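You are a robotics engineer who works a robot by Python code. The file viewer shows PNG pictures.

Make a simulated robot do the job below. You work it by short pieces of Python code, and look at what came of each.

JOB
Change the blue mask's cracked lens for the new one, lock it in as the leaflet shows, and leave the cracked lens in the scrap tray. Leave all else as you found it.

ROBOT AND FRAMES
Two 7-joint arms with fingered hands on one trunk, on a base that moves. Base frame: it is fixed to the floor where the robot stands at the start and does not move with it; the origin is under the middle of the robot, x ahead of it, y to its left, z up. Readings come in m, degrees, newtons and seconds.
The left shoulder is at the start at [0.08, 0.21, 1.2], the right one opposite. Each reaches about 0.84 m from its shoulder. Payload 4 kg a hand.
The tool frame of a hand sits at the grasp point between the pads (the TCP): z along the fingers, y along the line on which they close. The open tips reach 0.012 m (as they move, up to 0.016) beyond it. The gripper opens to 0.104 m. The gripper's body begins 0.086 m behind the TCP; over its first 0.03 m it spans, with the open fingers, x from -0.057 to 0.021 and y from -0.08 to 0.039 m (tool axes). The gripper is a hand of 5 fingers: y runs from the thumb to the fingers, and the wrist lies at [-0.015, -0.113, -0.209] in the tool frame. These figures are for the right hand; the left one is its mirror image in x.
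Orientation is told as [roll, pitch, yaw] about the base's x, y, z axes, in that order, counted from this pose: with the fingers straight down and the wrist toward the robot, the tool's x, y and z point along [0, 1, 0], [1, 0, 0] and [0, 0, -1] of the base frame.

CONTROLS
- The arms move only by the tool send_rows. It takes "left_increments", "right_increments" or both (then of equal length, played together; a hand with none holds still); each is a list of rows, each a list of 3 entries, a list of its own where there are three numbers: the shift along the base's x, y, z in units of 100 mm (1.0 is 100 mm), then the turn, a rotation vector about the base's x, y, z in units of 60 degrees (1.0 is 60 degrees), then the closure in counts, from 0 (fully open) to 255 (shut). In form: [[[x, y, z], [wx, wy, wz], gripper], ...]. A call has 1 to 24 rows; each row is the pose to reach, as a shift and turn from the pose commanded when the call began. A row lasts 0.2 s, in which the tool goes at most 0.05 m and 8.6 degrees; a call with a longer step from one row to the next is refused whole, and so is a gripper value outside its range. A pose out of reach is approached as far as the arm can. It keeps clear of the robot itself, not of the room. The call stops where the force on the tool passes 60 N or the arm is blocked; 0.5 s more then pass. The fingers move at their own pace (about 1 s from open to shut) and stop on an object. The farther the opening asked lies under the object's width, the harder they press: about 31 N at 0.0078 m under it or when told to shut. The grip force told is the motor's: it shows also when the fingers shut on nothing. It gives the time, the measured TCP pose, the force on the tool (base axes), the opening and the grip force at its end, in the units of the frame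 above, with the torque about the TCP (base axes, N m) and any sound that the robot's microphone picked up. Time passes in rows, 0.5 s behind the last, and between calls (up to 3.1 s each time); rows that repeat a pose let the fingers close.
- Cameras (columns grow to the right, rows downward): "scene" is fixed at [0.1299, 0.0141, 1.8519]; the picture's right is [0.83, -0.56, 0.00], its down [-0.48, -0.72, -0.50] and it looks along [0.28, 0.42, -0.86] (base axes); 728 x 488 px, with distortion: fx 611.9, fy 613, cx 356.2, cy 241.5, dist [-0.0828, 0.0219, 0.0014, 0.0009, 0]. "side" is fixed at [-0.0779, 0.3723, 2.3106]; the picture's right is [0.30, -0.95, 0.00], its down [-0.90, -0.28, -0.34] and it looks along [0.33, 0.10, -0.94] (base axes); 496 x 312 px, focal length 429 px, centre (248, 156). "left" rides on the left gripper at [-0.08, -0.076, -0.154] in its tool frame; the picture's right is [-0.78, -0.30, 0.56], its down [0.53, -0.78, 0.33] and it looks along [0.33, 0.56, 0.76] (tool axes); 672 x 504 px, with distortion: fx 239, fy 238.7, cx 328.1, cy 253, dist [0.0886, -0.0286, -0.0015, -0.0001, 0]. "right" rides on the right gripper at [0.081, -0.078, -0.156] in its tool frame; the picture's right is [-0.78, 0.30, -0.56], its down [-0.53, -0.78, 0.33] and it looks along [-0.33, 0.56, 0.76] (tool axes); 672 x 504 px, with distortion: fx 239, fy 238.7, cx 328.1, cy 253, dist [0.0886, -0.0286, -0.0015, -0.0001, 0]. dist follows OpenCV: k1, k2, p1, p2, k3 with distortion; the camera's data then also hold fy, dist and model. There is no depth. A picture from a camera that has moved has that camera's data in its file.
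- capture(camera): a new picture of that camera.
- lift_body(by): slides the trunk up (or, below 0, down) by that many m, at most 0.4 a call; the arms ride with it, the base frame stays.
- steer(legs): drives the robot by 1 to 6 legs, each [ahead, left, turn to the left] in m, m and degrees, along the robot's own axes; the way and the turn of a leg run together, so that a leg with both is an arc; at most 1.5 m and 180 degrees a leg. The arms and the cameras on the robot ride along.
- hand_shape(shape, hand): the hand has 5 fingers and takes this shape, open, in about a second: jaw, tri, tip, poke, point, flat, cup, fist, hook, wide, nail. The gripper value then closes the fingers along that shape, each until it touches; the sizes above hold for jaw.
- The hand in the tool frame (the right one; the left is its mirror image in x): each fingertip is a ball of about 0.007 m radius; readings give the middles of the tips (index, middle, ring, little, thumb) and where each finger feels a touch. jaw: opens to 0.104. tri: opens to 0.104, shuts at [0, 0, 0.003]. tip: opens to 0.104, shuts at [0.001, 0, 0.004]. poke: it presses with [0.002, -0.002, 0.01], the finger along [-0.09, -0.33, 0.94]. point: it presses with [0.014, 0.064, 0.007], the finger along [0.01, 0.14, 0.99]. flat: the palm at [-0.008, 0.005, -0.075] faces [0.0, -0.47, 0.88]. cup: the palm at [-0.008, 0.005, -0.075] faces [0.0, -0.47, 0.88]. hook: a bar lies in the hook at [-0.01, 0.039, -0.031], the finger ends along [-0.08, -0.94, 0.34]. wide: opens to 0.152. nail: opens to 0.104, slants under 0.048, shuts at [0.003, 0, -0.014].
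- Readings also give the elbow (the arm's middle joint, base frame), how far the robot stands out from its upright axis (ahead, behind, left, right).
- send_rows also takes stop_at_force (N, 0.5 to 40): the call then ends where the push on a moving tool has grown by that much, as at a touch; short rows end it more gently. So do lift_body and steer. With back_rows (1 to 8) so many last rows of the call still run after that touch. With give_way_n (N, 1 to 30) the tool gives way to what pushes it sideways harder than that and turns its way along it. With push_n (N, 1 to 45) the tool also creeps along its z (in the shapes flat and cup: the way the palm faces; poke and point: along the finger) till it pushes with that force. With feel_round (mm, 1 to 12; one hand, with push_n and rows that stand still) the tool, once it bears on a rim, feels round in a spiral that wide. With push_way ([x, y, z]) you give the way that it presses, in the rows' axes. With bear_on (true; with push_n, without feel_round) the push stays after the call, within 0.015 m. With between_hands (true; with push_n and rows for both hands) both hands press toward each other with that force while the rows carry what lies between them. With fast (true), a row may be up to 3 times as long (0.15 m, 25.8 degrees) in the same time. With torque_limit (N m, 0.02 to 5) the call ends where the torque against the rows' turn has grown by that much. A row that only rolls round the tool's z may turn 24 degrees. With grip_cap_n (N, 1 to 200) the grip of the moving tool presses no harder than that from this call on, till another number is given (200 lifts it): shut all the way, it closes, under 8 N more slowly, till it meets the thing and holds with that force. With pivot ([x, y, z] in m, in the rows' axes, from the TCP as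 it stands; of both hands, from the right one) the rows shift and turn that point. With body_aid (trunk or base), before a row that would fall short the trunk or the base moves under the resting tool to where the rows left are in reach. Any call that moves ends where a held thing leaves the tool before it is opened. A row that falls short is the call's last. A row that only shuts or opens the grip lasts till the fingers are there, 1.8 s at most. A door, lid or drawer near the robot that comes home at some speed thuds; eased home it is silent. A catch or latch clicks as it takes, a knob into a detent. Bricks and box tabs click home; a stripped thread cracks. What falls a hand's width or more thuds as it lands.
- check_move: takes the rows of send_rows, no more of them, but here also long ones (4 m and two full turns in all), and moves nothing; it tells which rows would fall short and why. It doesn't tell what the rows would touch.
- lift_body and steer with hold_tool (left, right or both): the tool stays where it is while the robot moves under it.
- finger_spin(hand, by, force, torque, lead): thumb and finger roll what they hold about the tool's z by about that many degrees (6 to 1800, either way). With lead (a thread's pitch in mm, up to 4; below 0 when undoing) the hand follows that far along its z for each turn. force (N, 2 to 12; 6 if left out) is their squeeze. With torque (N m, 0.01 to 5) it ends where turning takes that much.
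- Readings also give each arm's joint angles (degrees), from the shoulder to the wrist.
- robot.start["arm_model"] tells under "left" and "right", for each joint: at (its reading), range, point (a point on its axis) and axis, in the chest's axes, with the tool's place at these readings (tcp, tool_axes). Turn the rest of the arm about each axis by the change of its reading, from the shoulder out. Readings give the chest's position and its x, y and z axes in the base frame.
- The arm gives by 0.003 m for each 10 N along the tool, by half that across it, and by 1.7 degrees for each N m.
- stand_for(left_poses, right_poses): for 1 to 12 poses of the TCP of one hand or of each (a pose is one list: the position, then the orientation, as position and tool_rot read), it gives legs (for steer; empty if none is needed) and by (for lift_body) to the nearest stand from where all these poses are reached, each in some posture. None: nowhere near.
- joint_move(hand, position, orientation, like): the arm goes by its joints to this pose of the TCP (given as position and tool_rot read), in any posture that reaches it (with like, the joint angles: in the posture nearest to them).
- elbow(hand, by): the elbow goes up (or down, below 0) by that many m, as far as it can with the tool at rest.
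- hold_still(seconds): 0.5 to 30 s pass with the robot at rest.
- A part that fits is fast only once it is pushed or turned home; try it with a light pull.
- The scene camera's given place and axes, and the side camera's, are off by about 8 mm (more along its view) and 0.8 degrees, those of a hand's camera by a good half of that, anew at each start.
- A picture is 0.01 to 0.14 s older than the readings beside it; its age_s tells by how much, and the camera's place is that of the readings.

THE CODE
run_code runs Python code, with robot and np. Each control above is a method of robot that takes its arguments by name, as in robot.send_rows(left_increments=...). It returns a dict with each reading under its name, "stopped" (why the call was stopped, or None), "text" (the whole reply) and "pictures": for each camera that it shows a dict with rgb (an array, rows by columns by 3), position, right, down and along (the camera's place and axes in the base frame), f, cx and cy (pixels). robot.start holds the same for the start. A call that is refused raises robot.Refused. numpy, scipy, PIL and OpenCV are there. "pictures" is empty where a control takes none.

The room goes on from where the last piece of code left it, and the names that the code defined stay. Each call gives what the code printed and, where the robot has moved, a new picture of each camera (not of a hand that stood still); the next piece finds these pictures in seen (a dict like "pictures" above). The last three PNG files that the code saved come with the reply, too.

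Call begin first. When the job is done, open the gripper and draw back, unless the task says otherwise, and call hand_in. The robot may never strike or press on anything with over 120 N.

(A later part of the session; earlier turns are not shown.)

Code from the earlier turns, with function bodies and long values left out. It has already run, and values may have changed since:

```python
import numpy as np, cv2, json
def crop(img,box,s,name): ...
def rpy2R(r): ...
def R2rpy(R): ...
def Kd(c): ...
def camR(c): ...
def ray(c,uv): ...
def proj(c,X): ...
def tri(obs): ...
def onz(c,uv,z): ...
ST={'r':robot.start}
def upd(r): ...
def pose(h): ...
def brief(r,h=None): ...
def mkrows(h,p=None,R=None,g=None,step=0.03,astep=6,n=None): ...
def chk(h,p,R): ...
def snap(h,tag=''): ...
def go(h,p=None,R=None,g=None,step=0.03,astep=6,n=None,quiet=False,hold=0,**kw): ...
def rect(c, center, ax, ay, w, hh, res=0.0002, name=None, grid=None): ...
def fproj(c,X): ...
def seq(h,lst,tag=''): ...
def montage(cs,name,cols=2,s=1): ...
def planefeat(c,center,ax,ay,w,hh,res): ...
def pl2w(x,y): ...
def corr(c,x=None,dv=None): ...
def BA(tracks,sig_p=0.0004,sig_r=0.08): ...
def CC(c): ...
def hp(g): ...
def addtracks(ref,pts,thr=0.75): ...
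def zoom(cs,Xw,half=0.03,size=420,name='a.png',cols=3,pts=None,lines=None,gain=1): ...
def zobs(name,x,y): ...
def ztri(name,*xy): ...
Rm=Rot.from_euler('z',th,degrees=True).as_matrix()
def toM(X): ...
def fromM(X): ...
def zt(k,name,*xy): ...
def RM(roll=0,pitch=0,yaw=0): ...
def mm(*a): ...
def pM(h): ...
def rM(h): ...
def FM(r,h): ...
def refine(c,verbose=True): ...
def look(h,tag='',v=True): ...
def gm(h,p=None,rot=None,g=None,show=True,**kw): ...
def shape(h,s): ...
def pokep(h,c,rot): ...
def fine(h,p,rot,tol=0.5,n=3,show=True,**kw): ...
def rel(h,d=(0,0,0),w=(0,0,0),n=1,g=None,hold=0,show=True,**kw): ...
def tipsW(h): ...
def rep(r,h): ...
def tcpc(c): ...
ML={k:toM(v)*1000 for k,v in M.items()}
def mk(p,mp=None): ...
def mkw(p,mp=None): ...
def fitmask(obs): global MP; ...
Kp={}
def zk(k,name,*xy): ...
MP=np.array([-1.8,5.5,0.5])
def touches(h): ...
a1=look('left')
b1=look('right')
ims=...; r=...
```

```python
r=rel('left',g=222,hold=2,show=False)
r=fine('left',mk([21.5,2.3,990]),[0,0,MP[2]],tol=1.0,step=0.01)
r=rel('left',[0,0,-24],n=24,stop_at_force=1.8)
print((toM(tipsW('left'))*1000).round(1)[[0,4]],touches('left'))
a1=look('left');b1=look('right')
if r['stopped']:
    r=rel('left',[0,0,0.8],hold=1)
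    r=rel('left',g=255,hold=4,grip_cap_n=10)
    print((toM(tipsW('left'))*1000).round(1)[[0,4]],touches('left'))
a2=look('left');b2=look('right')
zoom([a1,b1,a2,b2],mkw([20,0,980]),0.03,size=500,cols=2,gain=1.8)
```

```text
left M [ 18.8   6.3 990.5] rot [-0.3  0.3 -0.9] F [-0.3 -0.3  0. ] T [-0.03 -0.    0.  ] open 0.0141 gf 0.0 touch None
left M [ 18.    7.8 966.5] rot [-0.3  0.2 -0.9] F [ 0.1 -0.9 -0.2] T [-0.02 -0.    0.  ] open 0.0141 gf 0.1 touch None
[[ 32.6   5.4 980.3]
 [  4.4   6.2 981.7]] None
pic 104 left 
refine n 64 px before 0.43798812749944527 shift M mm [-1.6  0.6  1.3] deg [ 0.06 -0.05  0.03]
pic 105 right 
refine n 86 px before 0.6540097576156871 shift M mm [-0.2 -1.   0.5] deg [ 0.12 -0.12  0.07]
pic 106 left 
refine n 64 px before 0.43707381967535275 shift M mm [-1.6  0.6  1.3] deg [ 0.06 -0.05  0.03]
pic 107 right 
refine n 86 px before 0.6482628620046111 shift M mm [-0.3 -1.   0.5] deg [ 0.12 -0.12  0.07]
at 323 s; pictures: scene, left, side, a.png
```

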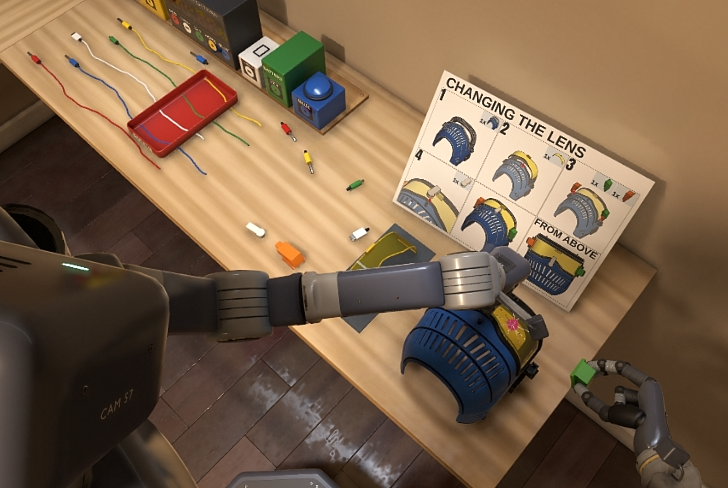

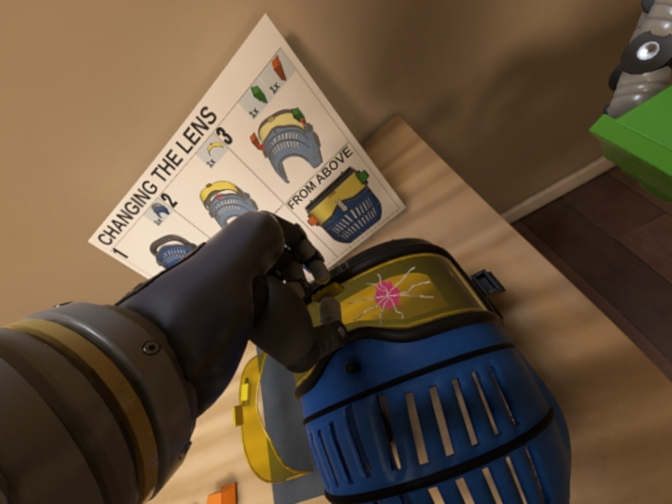

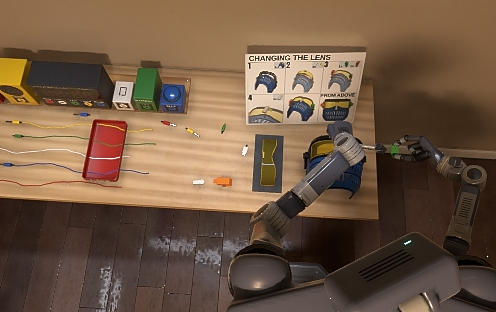

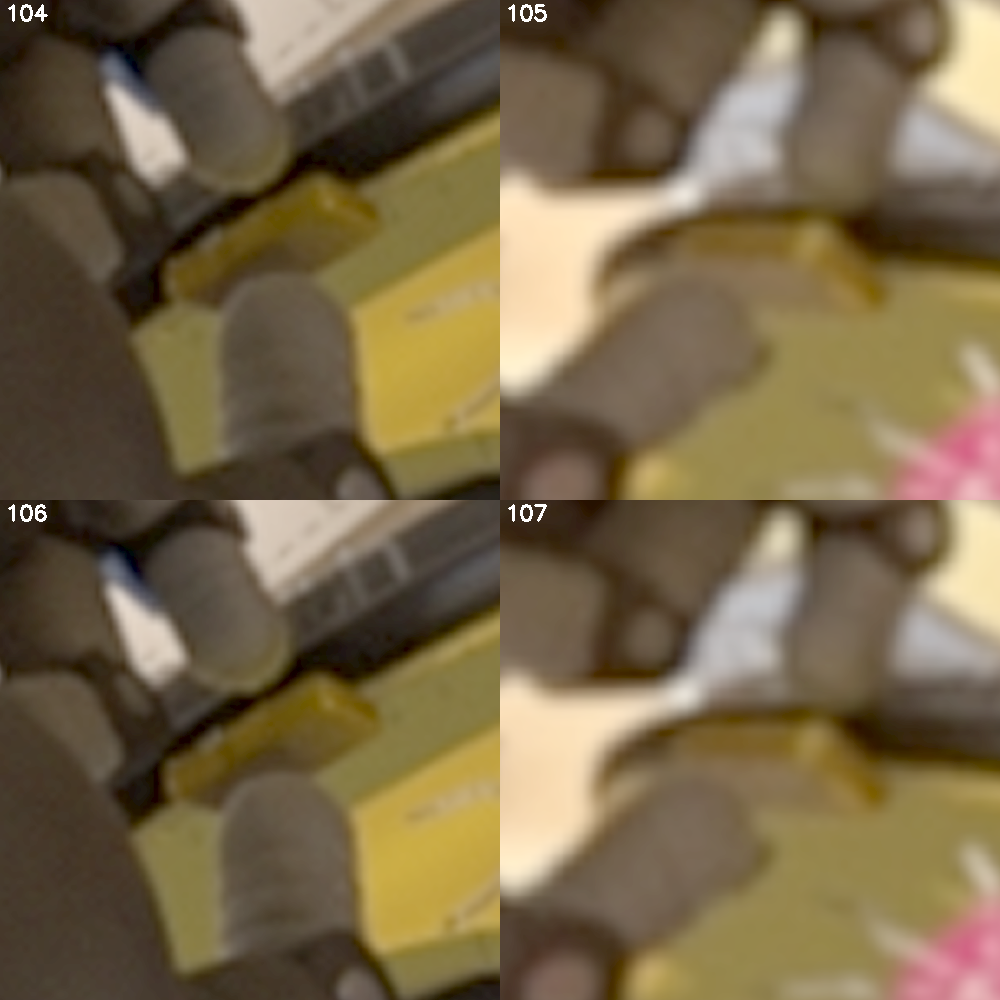

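```python
r=rel('left',[0,0,-6],n=12,stop_at_force=1.6)
print((toM(tipsW('left'))*1000).round(1)[[0,4]],touches('left'))
if r['stopped']:
    r=rel('left',[0,0,0.6],hold=1)
    r=rel('left',g=255,hold=4,grip_cap_n=10)
    print((toM(tipsW('left'))*1000).round(1)[[0,4]],touches('left'))
    a1=look('left');b1=look('right')
    for k in range(3):
        r=rel('left',[0,0,1.0],hold=3)
        if (np.array(r['left_mean force'])@Rm)[2]<-1.5: break
    print((toM(tipsW('left'))*1000).round(1)[[0,4]],touches('left'))
    a2=look('left');b2=look('right')
    zoom([a1,b1,a2,b2],mkw([20,-10,978]),0.045,size=600,cols=2,gain=1.8)
```

```text
left M [ 18.6   7.8 965.6] rot [-0.3  0.2 -1. ] F [ 0.  -0.3  1.7] T [-0.01 -0.01 -0.01] open 0.0137 gf 0.1 touch [1, 0, 0, 0, 0]
  STOPPED stopped in row 6 (left hand): the force on the tool changed by as much as was asked; the commanded pose now li
[[ 33.2   5.4 979.4]
 [  5.    6.2 980.8]] [[28.4, 1.2, 972.8], None, None, None, None]
left M [ 17.4   7.5 965.9] rot [-0.3  0.2 -0.9] F [-0.2 -0.   0.8] T [-0.02 -0.03 -0.01] open 0.0127 gf 0.1 touch [1, 0, 0, 0, 0]
left M [ 17.3   7.2 965.9] rot [-0.3  0.1 -0.9] F [1.6 0.1 1.3] T [-0.03 -0.02 -0.03] open 0.0019 gf 10.0 touch [1, 0, 0, 0, 1]
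[[ 23.3   3.1 980. ]
 [  6.6   4.5 982.3]] [[19.2, 5.5, 974.6], None, None, None, [13.3, 4.1, 981.2]]
pic 108 left 
refine n 64 px before 0.27508171791466707 shift M mm [-1.4 -0.9  0.7] deg [-0.04  0.03 -0.04]
pic 109 right 
refine n 86 px before 0.6515573423541119 shift M mm [-0.1 -1.1  0.4] deg [ 0.12 -0.12  0.06]
left M [ 17.4   7.5 966. ] rot [-0.3  0.2 -0.9] F [ 1.9 -0.8  0.3] T [-0.04 -0.05 -0.03] open 0.0018 gf 9.9 touch [1, 0, 0, 0, 1]
left M [ 18.6   7.8 966.9] rot [-0.3  0.2 -0.9] F [ 1.  -0.4 -0.6] T [-0.03 -0.07 -0.01] open 0.0015 gf 10.7 touch [1, 0, 0, 0, 1]
left M [ 18.5   8.7 968.3] rot [-0.3  0.2 -0.9] F [ 1.3 -0.4 -0.4] T [-0.02 -0.07 -0.02] open 0.0015 gf 10.4 touch [1, 0, 0, 0, 1]
[[ 24.5   4.6 982.4]
 [  7.8   6.  984.8]] [[20.5, 7.2, 976.8], None, None, None, [14.3, 7.0, 982.9]]
pic 110 left 
refine n 64 px before 0.2656424750901425 shift M mm [-0.9 -0.1  0.4] deg [ 0.03 -0.02 -0.05]
pic 111 right 
refine n 86 px before 0.6579337351076275 shift M mm [-0.2 -1.1  0.4] deg [ 0.12 -0.12  0.06]
at 330 s; pictures: scene, left, side, a.png
```

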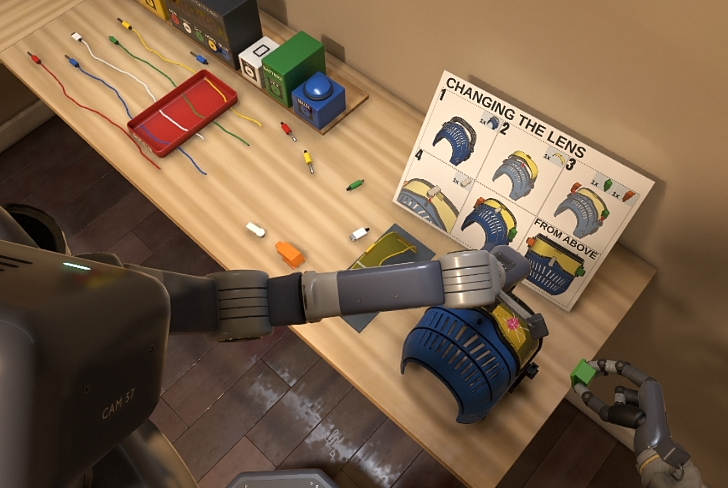

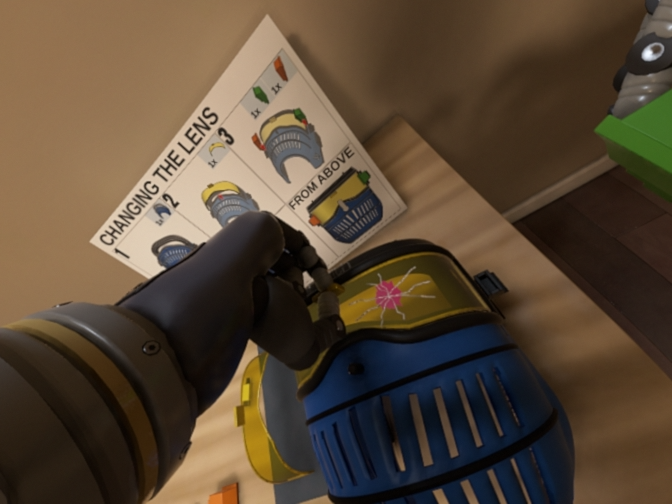

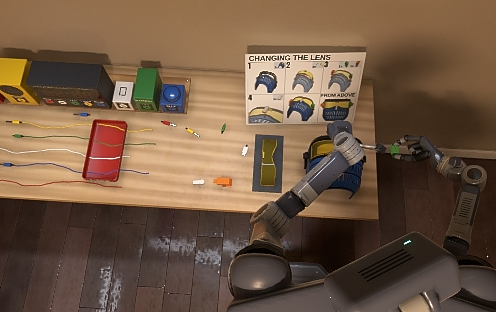

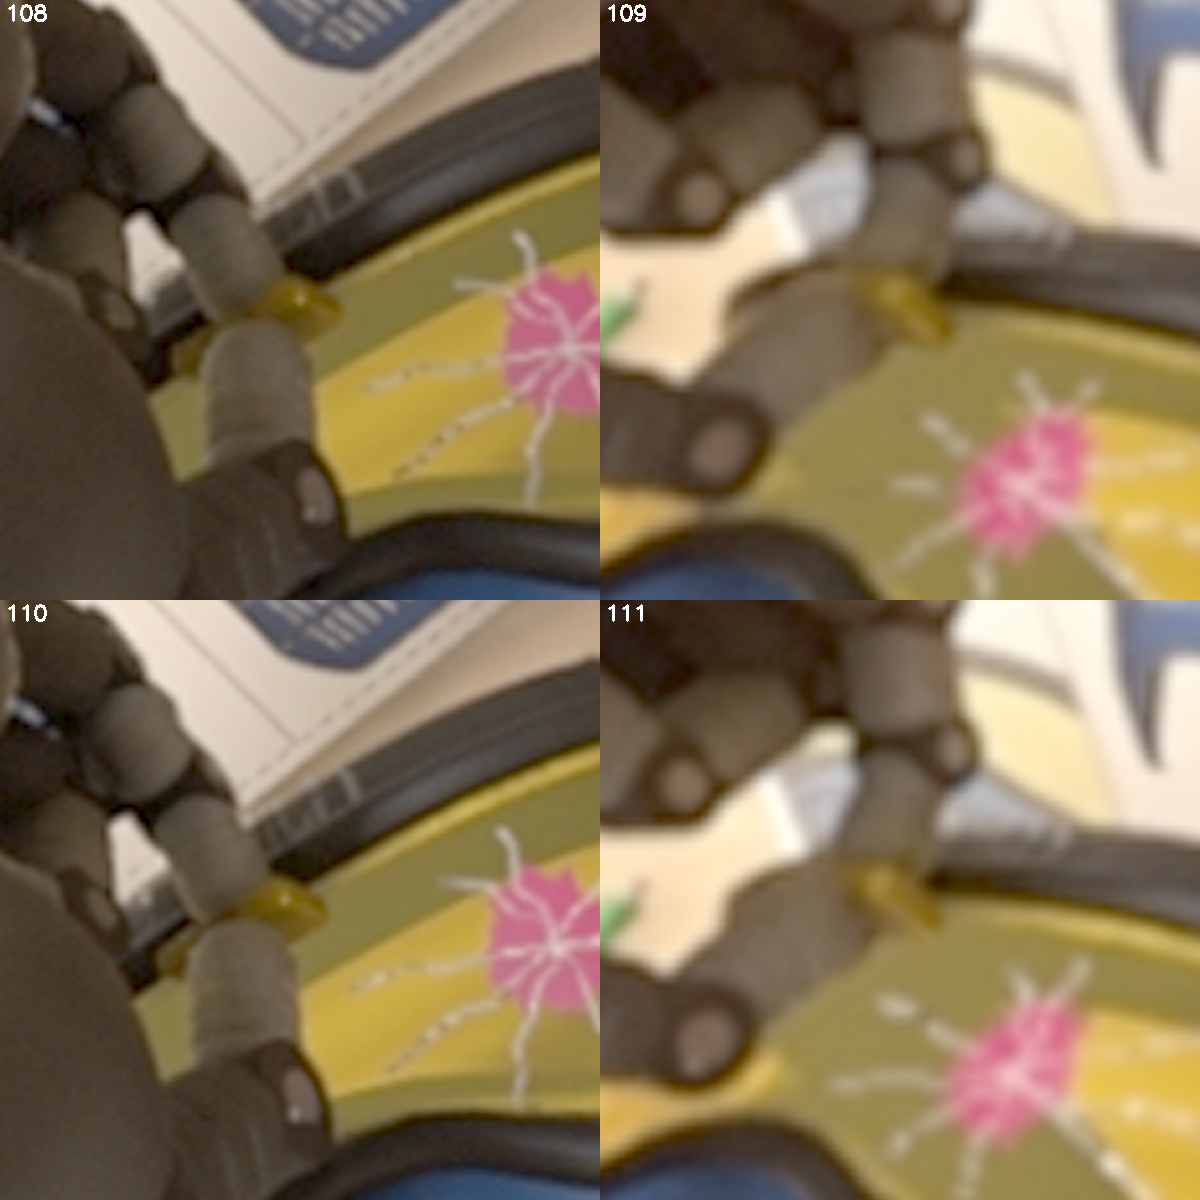

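```python
ii=[]
r=rel('left',[1.0,0,5],n=5,hold=2,stop_at_force=2.5);ii.append(look('right',v=False))
if not r['stopped']: r=rel('left',[1.0,0,10],n=6,hold=2,stop_at_force=2.5);ii.append(look('right',v=False))
if not r['stopped']: r=rel('left',[0,0,15],n=6,hold=2,stop_at_force=2.5);ii.append(look('right',v=False))
print(r['left_fingertips'],touches('left'))
ii.append(look('left'))
zoom(ii,mkw([5,-40,965]),0.09,size=600,cols=2,gain=1.5)
```

```text
left M [ 19.4   8.3 974.8] rot [-0.4  0.2 -0.7] F [ 0.6  0.2 -0.6] T [ 0.01 -0.03  0.12] open 0.0016 gf 10.4 touch [1, 0, 0, 0, 1]
pic 112 right 
left M [ 21.3   7.  984.3] rot [-0.3  0.2 -0.7] F [ 0.2  0.2 -0.7] T [-0.   -0.04  0.07] open 0.0015 gf 9.5 touch [1, 0, 0, 0, 1]
pic 113 right 
left M [ 21.1   7.1 999.3] rot [-0.3  0.2 -0.7] F [-0.1 -0.2 -0.2] T [-0.01  0.    0.04] open 0.0006 gf 9.8 touch [1, 0, 0, 0, 1]
pic 114 right 
[[-0.0069, 0.005, -0.0145], [0.008, -0.0034, -0.0572], [0.025, -0.0042, -0.0661], [0.0362, -0.0056, -0.0704], [-0.0044, -0.0104, -0.0148]] [[21.2, 1.7, 1010.7], None, None, None, [16.6, 5.0, 1011.3]]
pic 115 left 
refine n 58 px before 0.8124550967702987 shift M mm [ 0.1 -0.7  0.8] deg [0.17 0.02 0.09]
at 335 s; pictures: scene, left, side, a.png
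```

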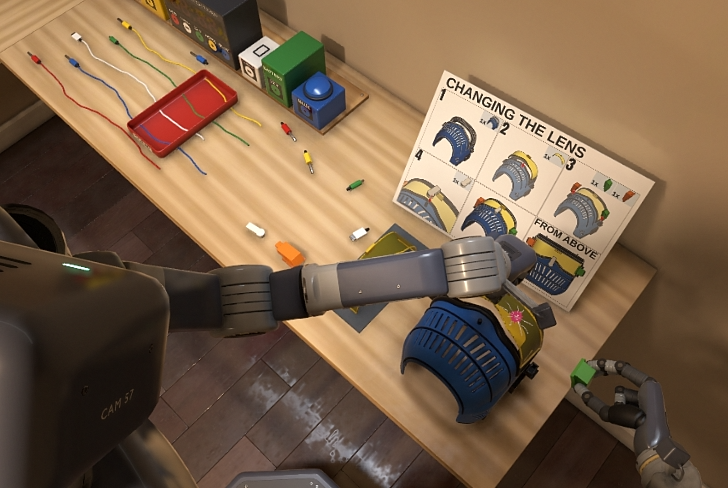

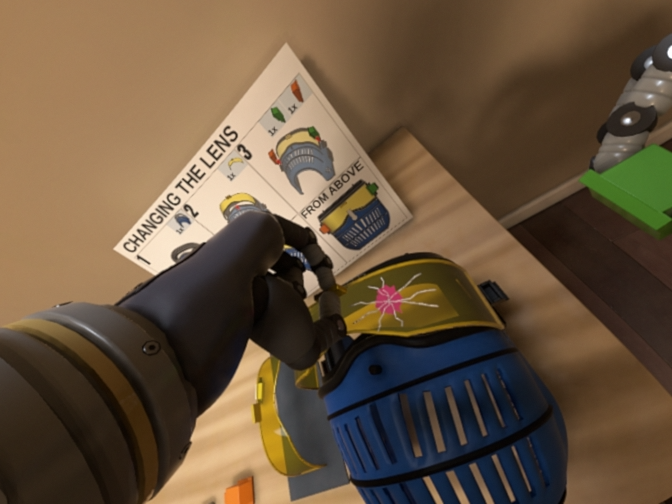

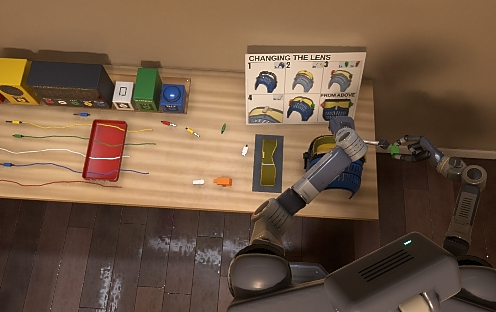

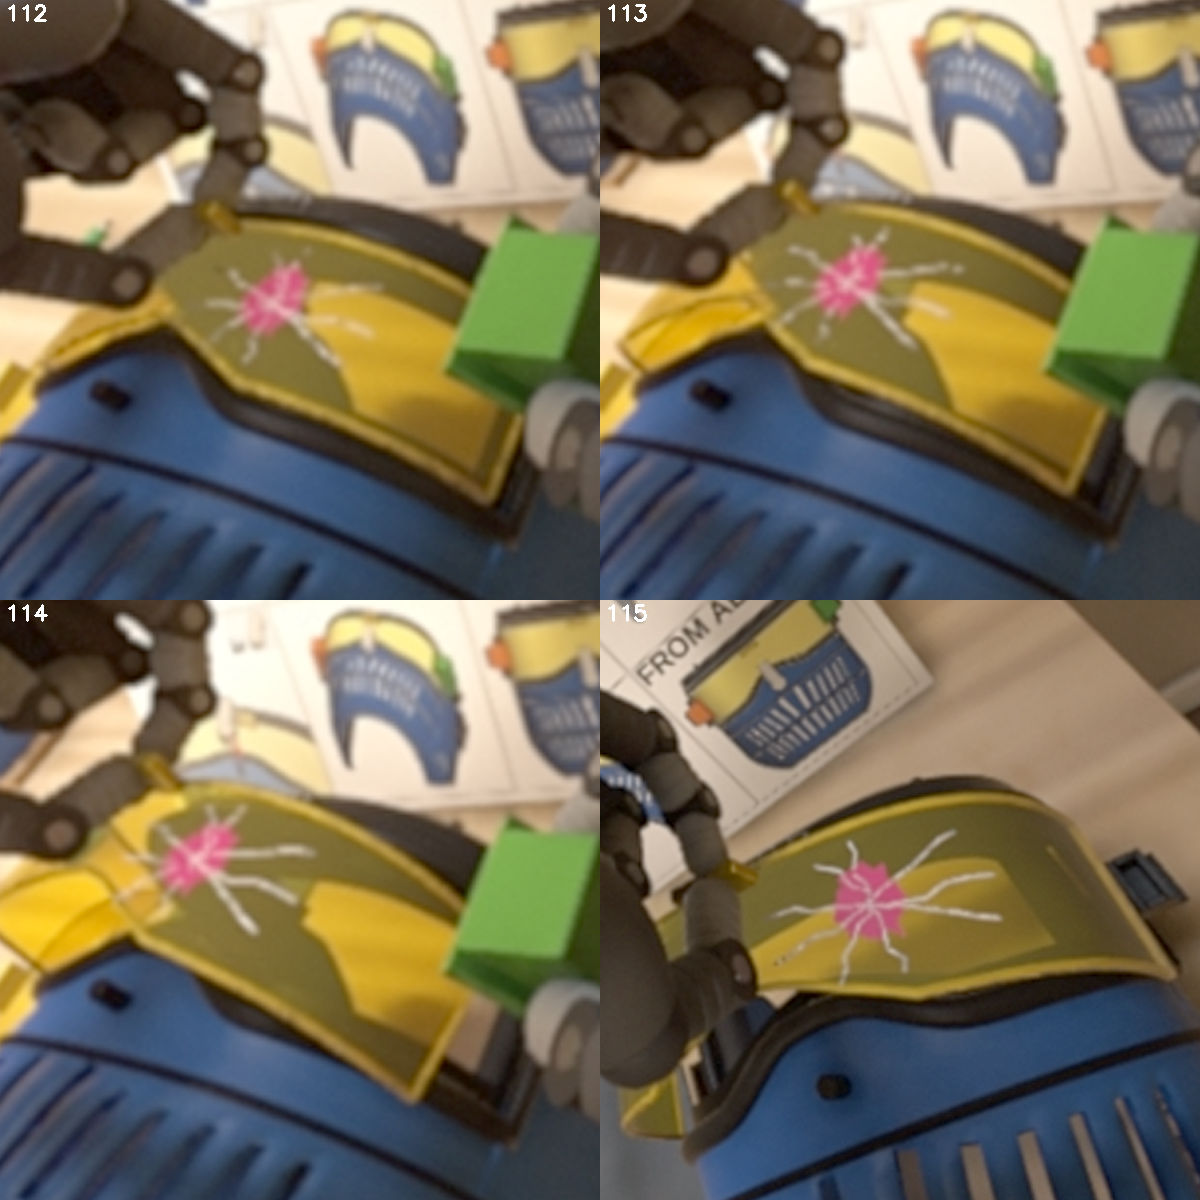

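```python
r=rel('left',[3,0,30],n=8,hold=1,stop_at_force=2.5)
if not r['stopped']: r=rel('left',[0,0,35],n=7,hold=2)
a1=look('left');b1=look('right');print(r['left_fingertips'][0],r['left_fingertips'][4],r['left_touch'])
r=upd(robot.hold_still(seconds=4));rep(r,'left');print(r['left_fingertips'][0],r['left_fingertips'][4],r['left_touch'])
a2=look('left');b2=look('right')
zoom([a1,b1,a2,b2],pose('left')[0]+[0,-0.02,-0.02],0.11,size=650,cols=2,gain=1.3)
```

```text
left M [  23.7    7.9 1029.4] rot [-0.3  0.2 -0.8] F [-0.  -0.1 -0.8] T [-0.03  0.01  0.04] open 0.0006 gf 10.1 touch [1, 0, 0, 0, 1]
left M [  23.5    8.  1064.5] rot [-0.3  0.2 -0.7] F [ 0.3 -0.2 -0.6] T [-0.01 -0.02 -0.02] open 0.0006 gf 10.0 touch [1, 0, 0, 0, 1]
pic 116 left 
refine n 39 px before 0.645823868057118 shift M mm [-0.7 -1.1 -0.5] deg [ 0.03 -0.07  0.05]
pic 117 right 
refine n 86 px before 0.6798363261390916 shift M mm [-0.2 -1.1  0.5] deg [ 0.13 -0.13  0.07]
[-0.0069, 0.005, -0.0145] [-0.0044, -0.0104, -0.0148] [[-0.0041, -0.0001, -0.0103], None, None, None, [-0.0034, -0.0041, -0.012]]
left M [  23.5    8.1 1064.5] rot [-0.3  0.2 -0.7] F [ 0.1 -0.1 -0.4] T [-0.04  0.01  0.  ] open 0.0002 gf 10.1 touch [1, 0, 0, 0, 1]
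[-0.0035, 0.0054, -0.0145] [-0.0053, -0.0099, -0.0144] [[-0.0045, 0.0006, -0.0125], None, None, None, [-0.0033, -0.0046, -0.0138]]
pic 118 left 
refine n 39 px before 0.6486988057490055 shift M mm [-0.7 -1.1 -0.5] deg [ 0.02 -0.07  0.05]
pic 119 right 
refine n 86 px before 0.704020667124562 shift M mm [ 0.1 -1.1 -0.1] deg [ 0.1  -0.08  0.05]
at 343 s; pictures: scene, left, side, a.png
```

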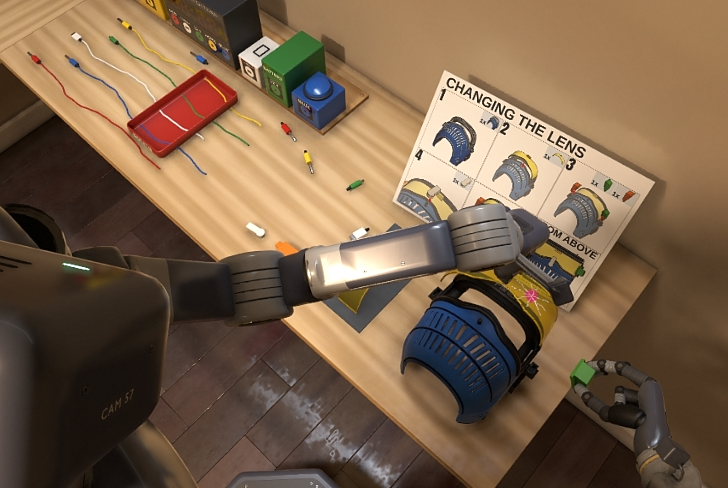

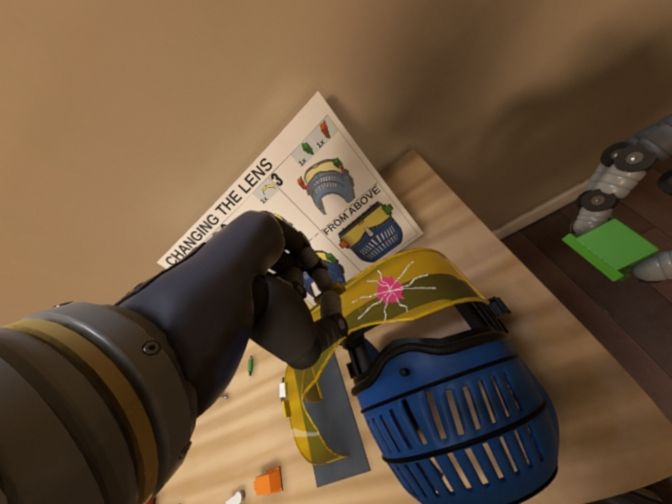

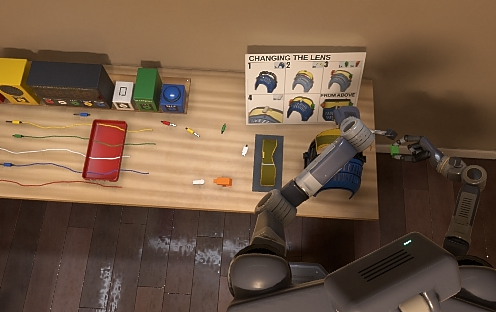

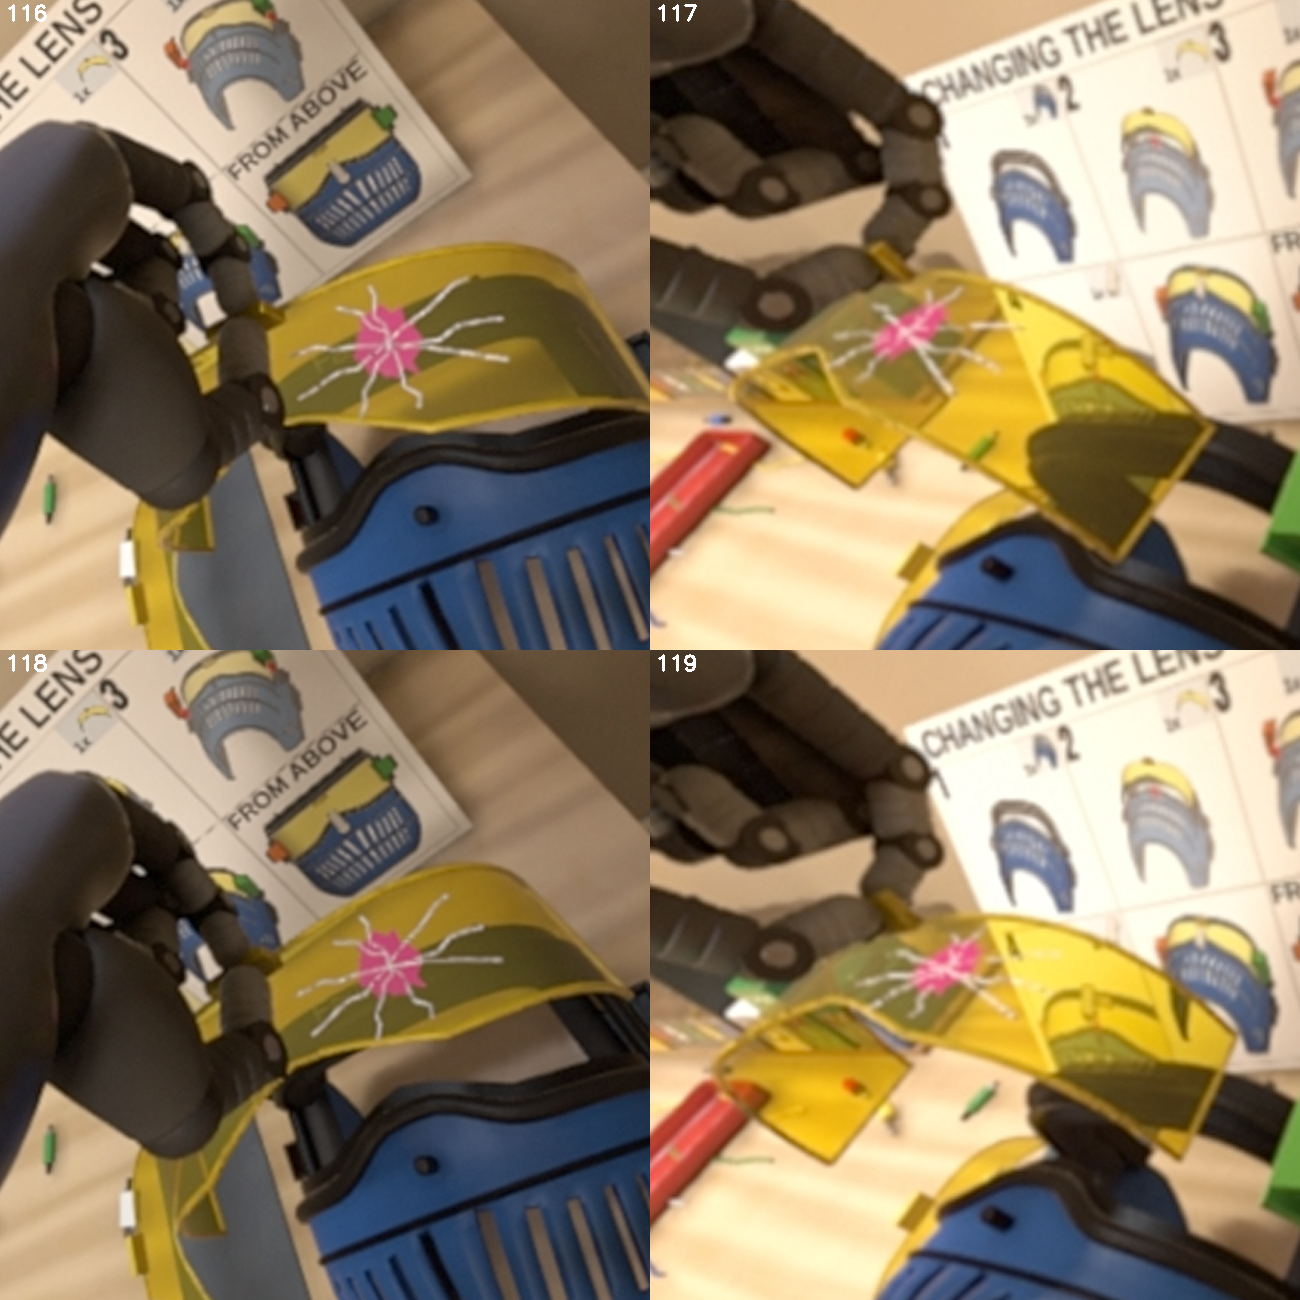

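```python
p0=pM('left')
way=[[20,70,1064],[15,140,1060],[10,210,1020],[10,300,985],[10,400,965],[10,470,930],[10,475,885]]
pts=[p0]
for w in way:
    a=pts[-1];n=int(np.ceil(np.linalg.norm(np.array(w)-a)/32));pts+=[a+(np.array(w)-a)*(k+1)/n for k in range(n)]
pts=[p0+(pts[1]-p0)*0.4]+pts[1:]
rows=[[(Rm@(q-p0)/100).tolist(),[0,0,0],255] for q in pts][:24];print(len(pts))
r=upd(robot.send_rows(left_increments=rows));rep(r,'left');print(r['left_fingertips'][0],r['left_fingertips'][4],r.get('left_touch'))
a2=look('left',v=False);s=snap('scene')
zoom([a2,s],pose('left')[0]+[0,0,-0.03],0.12,size=650,cols=2,gain=1.3)
```

```text
22
left M [  8.5 475.  884.2] rot [-0.4  0.2 -0.8] F [ 0.8  0.7 -0.6] T [-0.   -0.01  0.01] open 0.0001 gf 9.9 touch [1, 0, 0, 0, 1]
[-0.0035, 0.0054, -0.0145] [-0.0027, -0.0103, -0.0148] [[-0.0016, 0.0008, -0.0114], None, None, None, [-0.0018, -0.0038, -0.0131]]
pic 120 left 
pic 121 scene
at 349 s; pictures: scene, left, side, a.png
```

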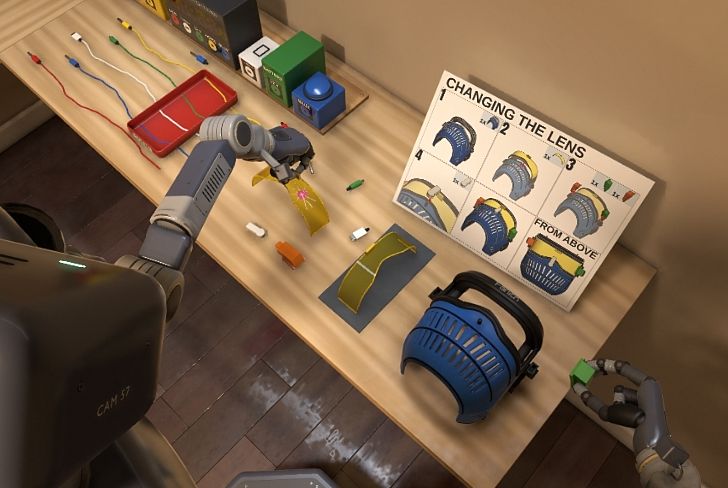

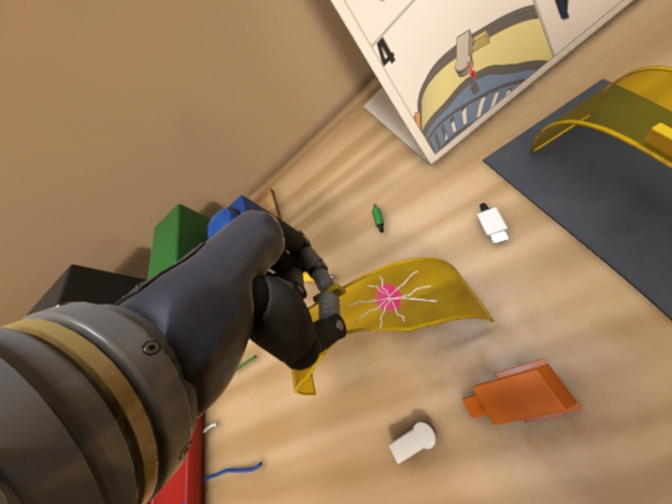

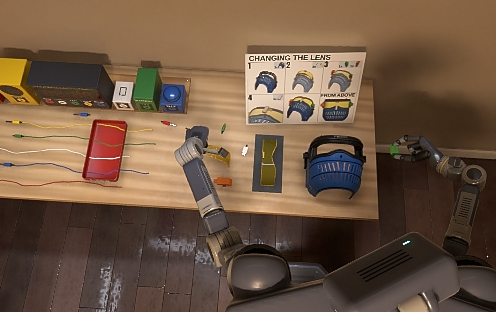

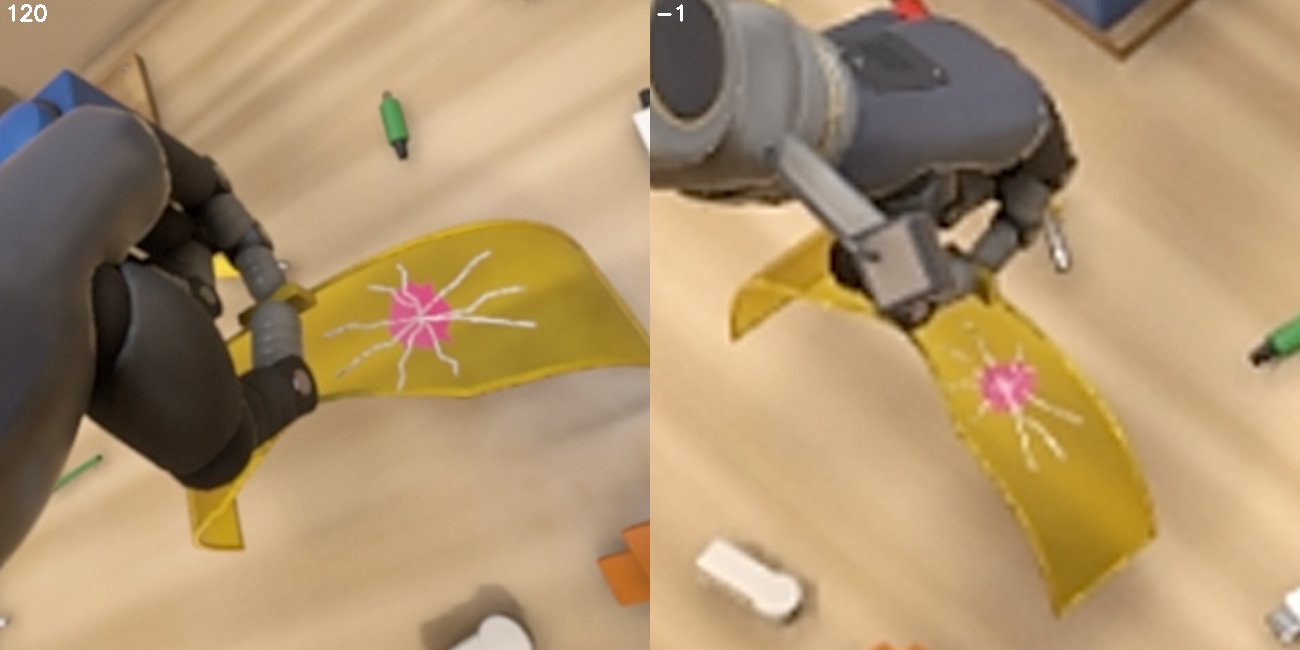

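```python
zoom([33,21,22,12,31,47],[0.32,1.05,0.80],0.17,size=600,cols=3,name='b.png')
gm('right',[-120,-200,1110],[60,0,0])
r=rel('left',[-10,0,22],n=3,show=False)
r=upd(robot.steer(legs=[[0,0.34,0]]));rep(r,'left');rep(r,'right');print(r['robot x, y, heading'])
a2=look('left',v=False)
```

```text
right M [-121.7 -200.3 1111.5] rot [60.  -0.1 -0. ] F [ 0.2 -0.   0.2] T [ 0.01 -0.02  0.  ] open 0.0194 gf 10.0 touch [1, 1, 0, 0, 1]
left M [ -1.  818.2 907.1] rot [-0.1  0.1 -1. ] F [-0.1 -0.5 -0.6] T [ 0.    0.01 -0.02] open 0.0 gf 10.1 touch [1, 0, 0, 0, 1]
right M [-124.3  142.3 1109.8] rot [60.4  0.  -0. ] F [-0.8  0.3  0.5] T [-0.03 -0.03 -0.04] open 0.0194 gf 10.1 touch [1, 1, 0, 0, 1]
[-0.1217, 0.4788, 14.3]
pic 122 left
at 354 s; pictures: scene, right, left, side, b.png
```

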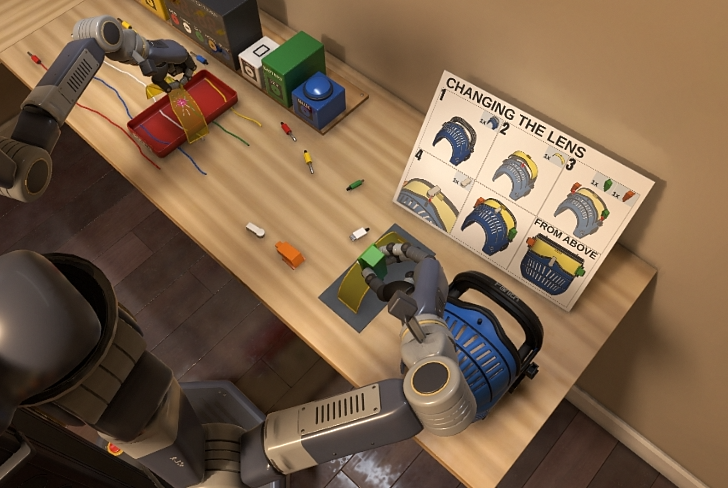

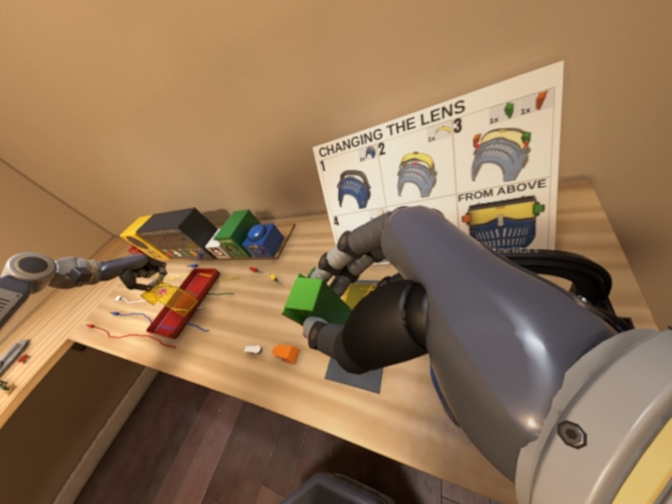

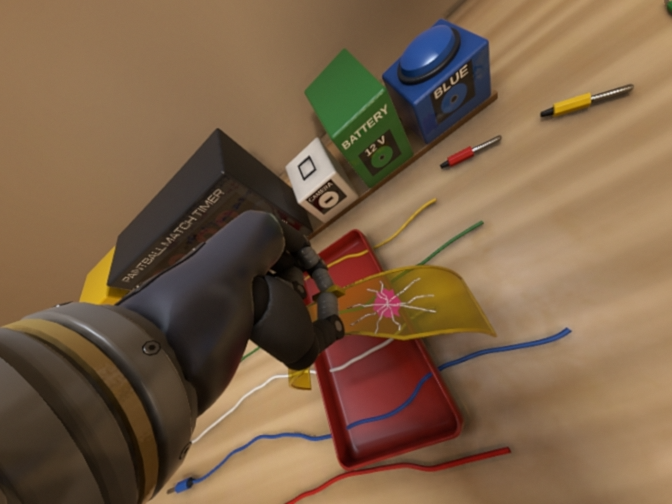

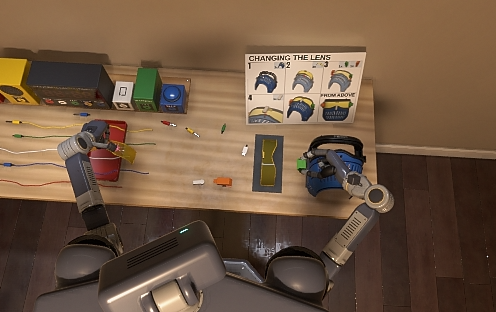

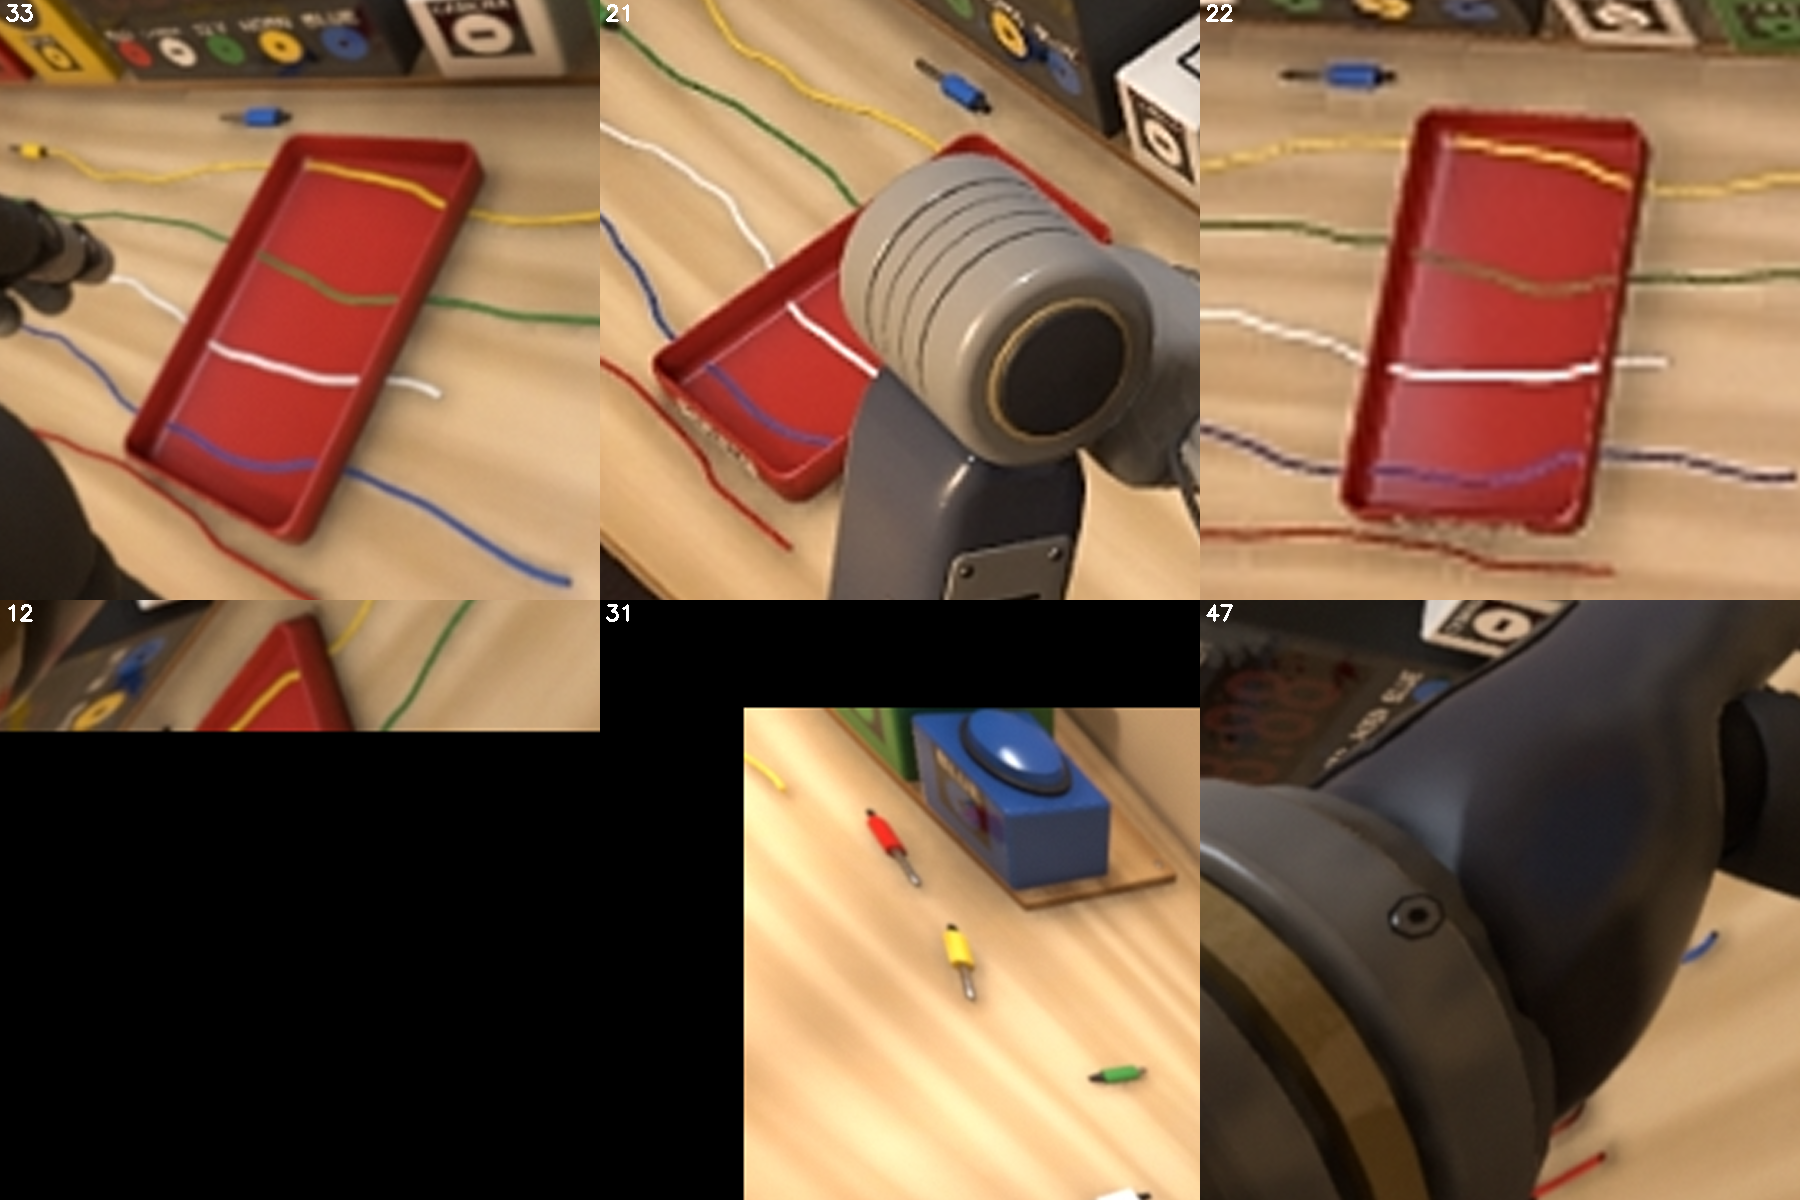

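```python
zk('trNL','b.png',(126,445),(654,360),(1343,500))
zk('trFL','b.png',(292,136),(972,136),(1420,110))
zk('trNR','b.png',(290,533),(788,481),(1580,522))
zk('trFR','b.png',(472,142),(1645,125),(295,618))
tc=(Kp['trNL']+Kp['trFL']+Kp['trNR']+Kp['trFR'])/4;d=Kp['trFL']+Kp['trFR']-Kp['trNL']-Kp['trNR'];ta=np.degrees(np.arctan2(d[1],d[0]));print(tc,ta)
yaw=ta+90
tp=np.array([tc[0],tc[1],905])+np.array([np.cos(np.radians(yaw)),np.sin(np.radians(yaw)),0])*14
print(tp)
gm('left',tp,[0,0,yaw],astep=5);print(ST['r']['left_joint angles'])
a2=look('left',v=False);s=snap('scene');s2=snap('side')
zoom([a2,s,s2],mm(tc),0.16,size=600,cols=3,gain=1.2)
```

```text
trNL [-111.6  920.3  806.1] 0.2
trFL [120.3 921.2 803.4] 0.5
trNR [-114.8  791.9  808.2] 1.5
trFR [117.4 794.  805.4] 2.1
[  2.84255913 856.8297004  805.775     ] 0.35915811300099443
[  2.75480082 870.82942534 905.        ]
left M [  1.9 873.5 904.7] rot [-0.3  0.2 90.5] F [-1.4 -0.7 -2. ] T [-0.01 -0.01  0.  ] open 0.0 gf 9.1 touch [1, 0, 0, 0, 1]
[18.8, 41.6, -4.8, 41.5, -33.4, -74.9, 82.1]
pic 123 left 
pic 124 scene 
pic 125 side
at 358 s; pictures: scene, left, side, a.png
```

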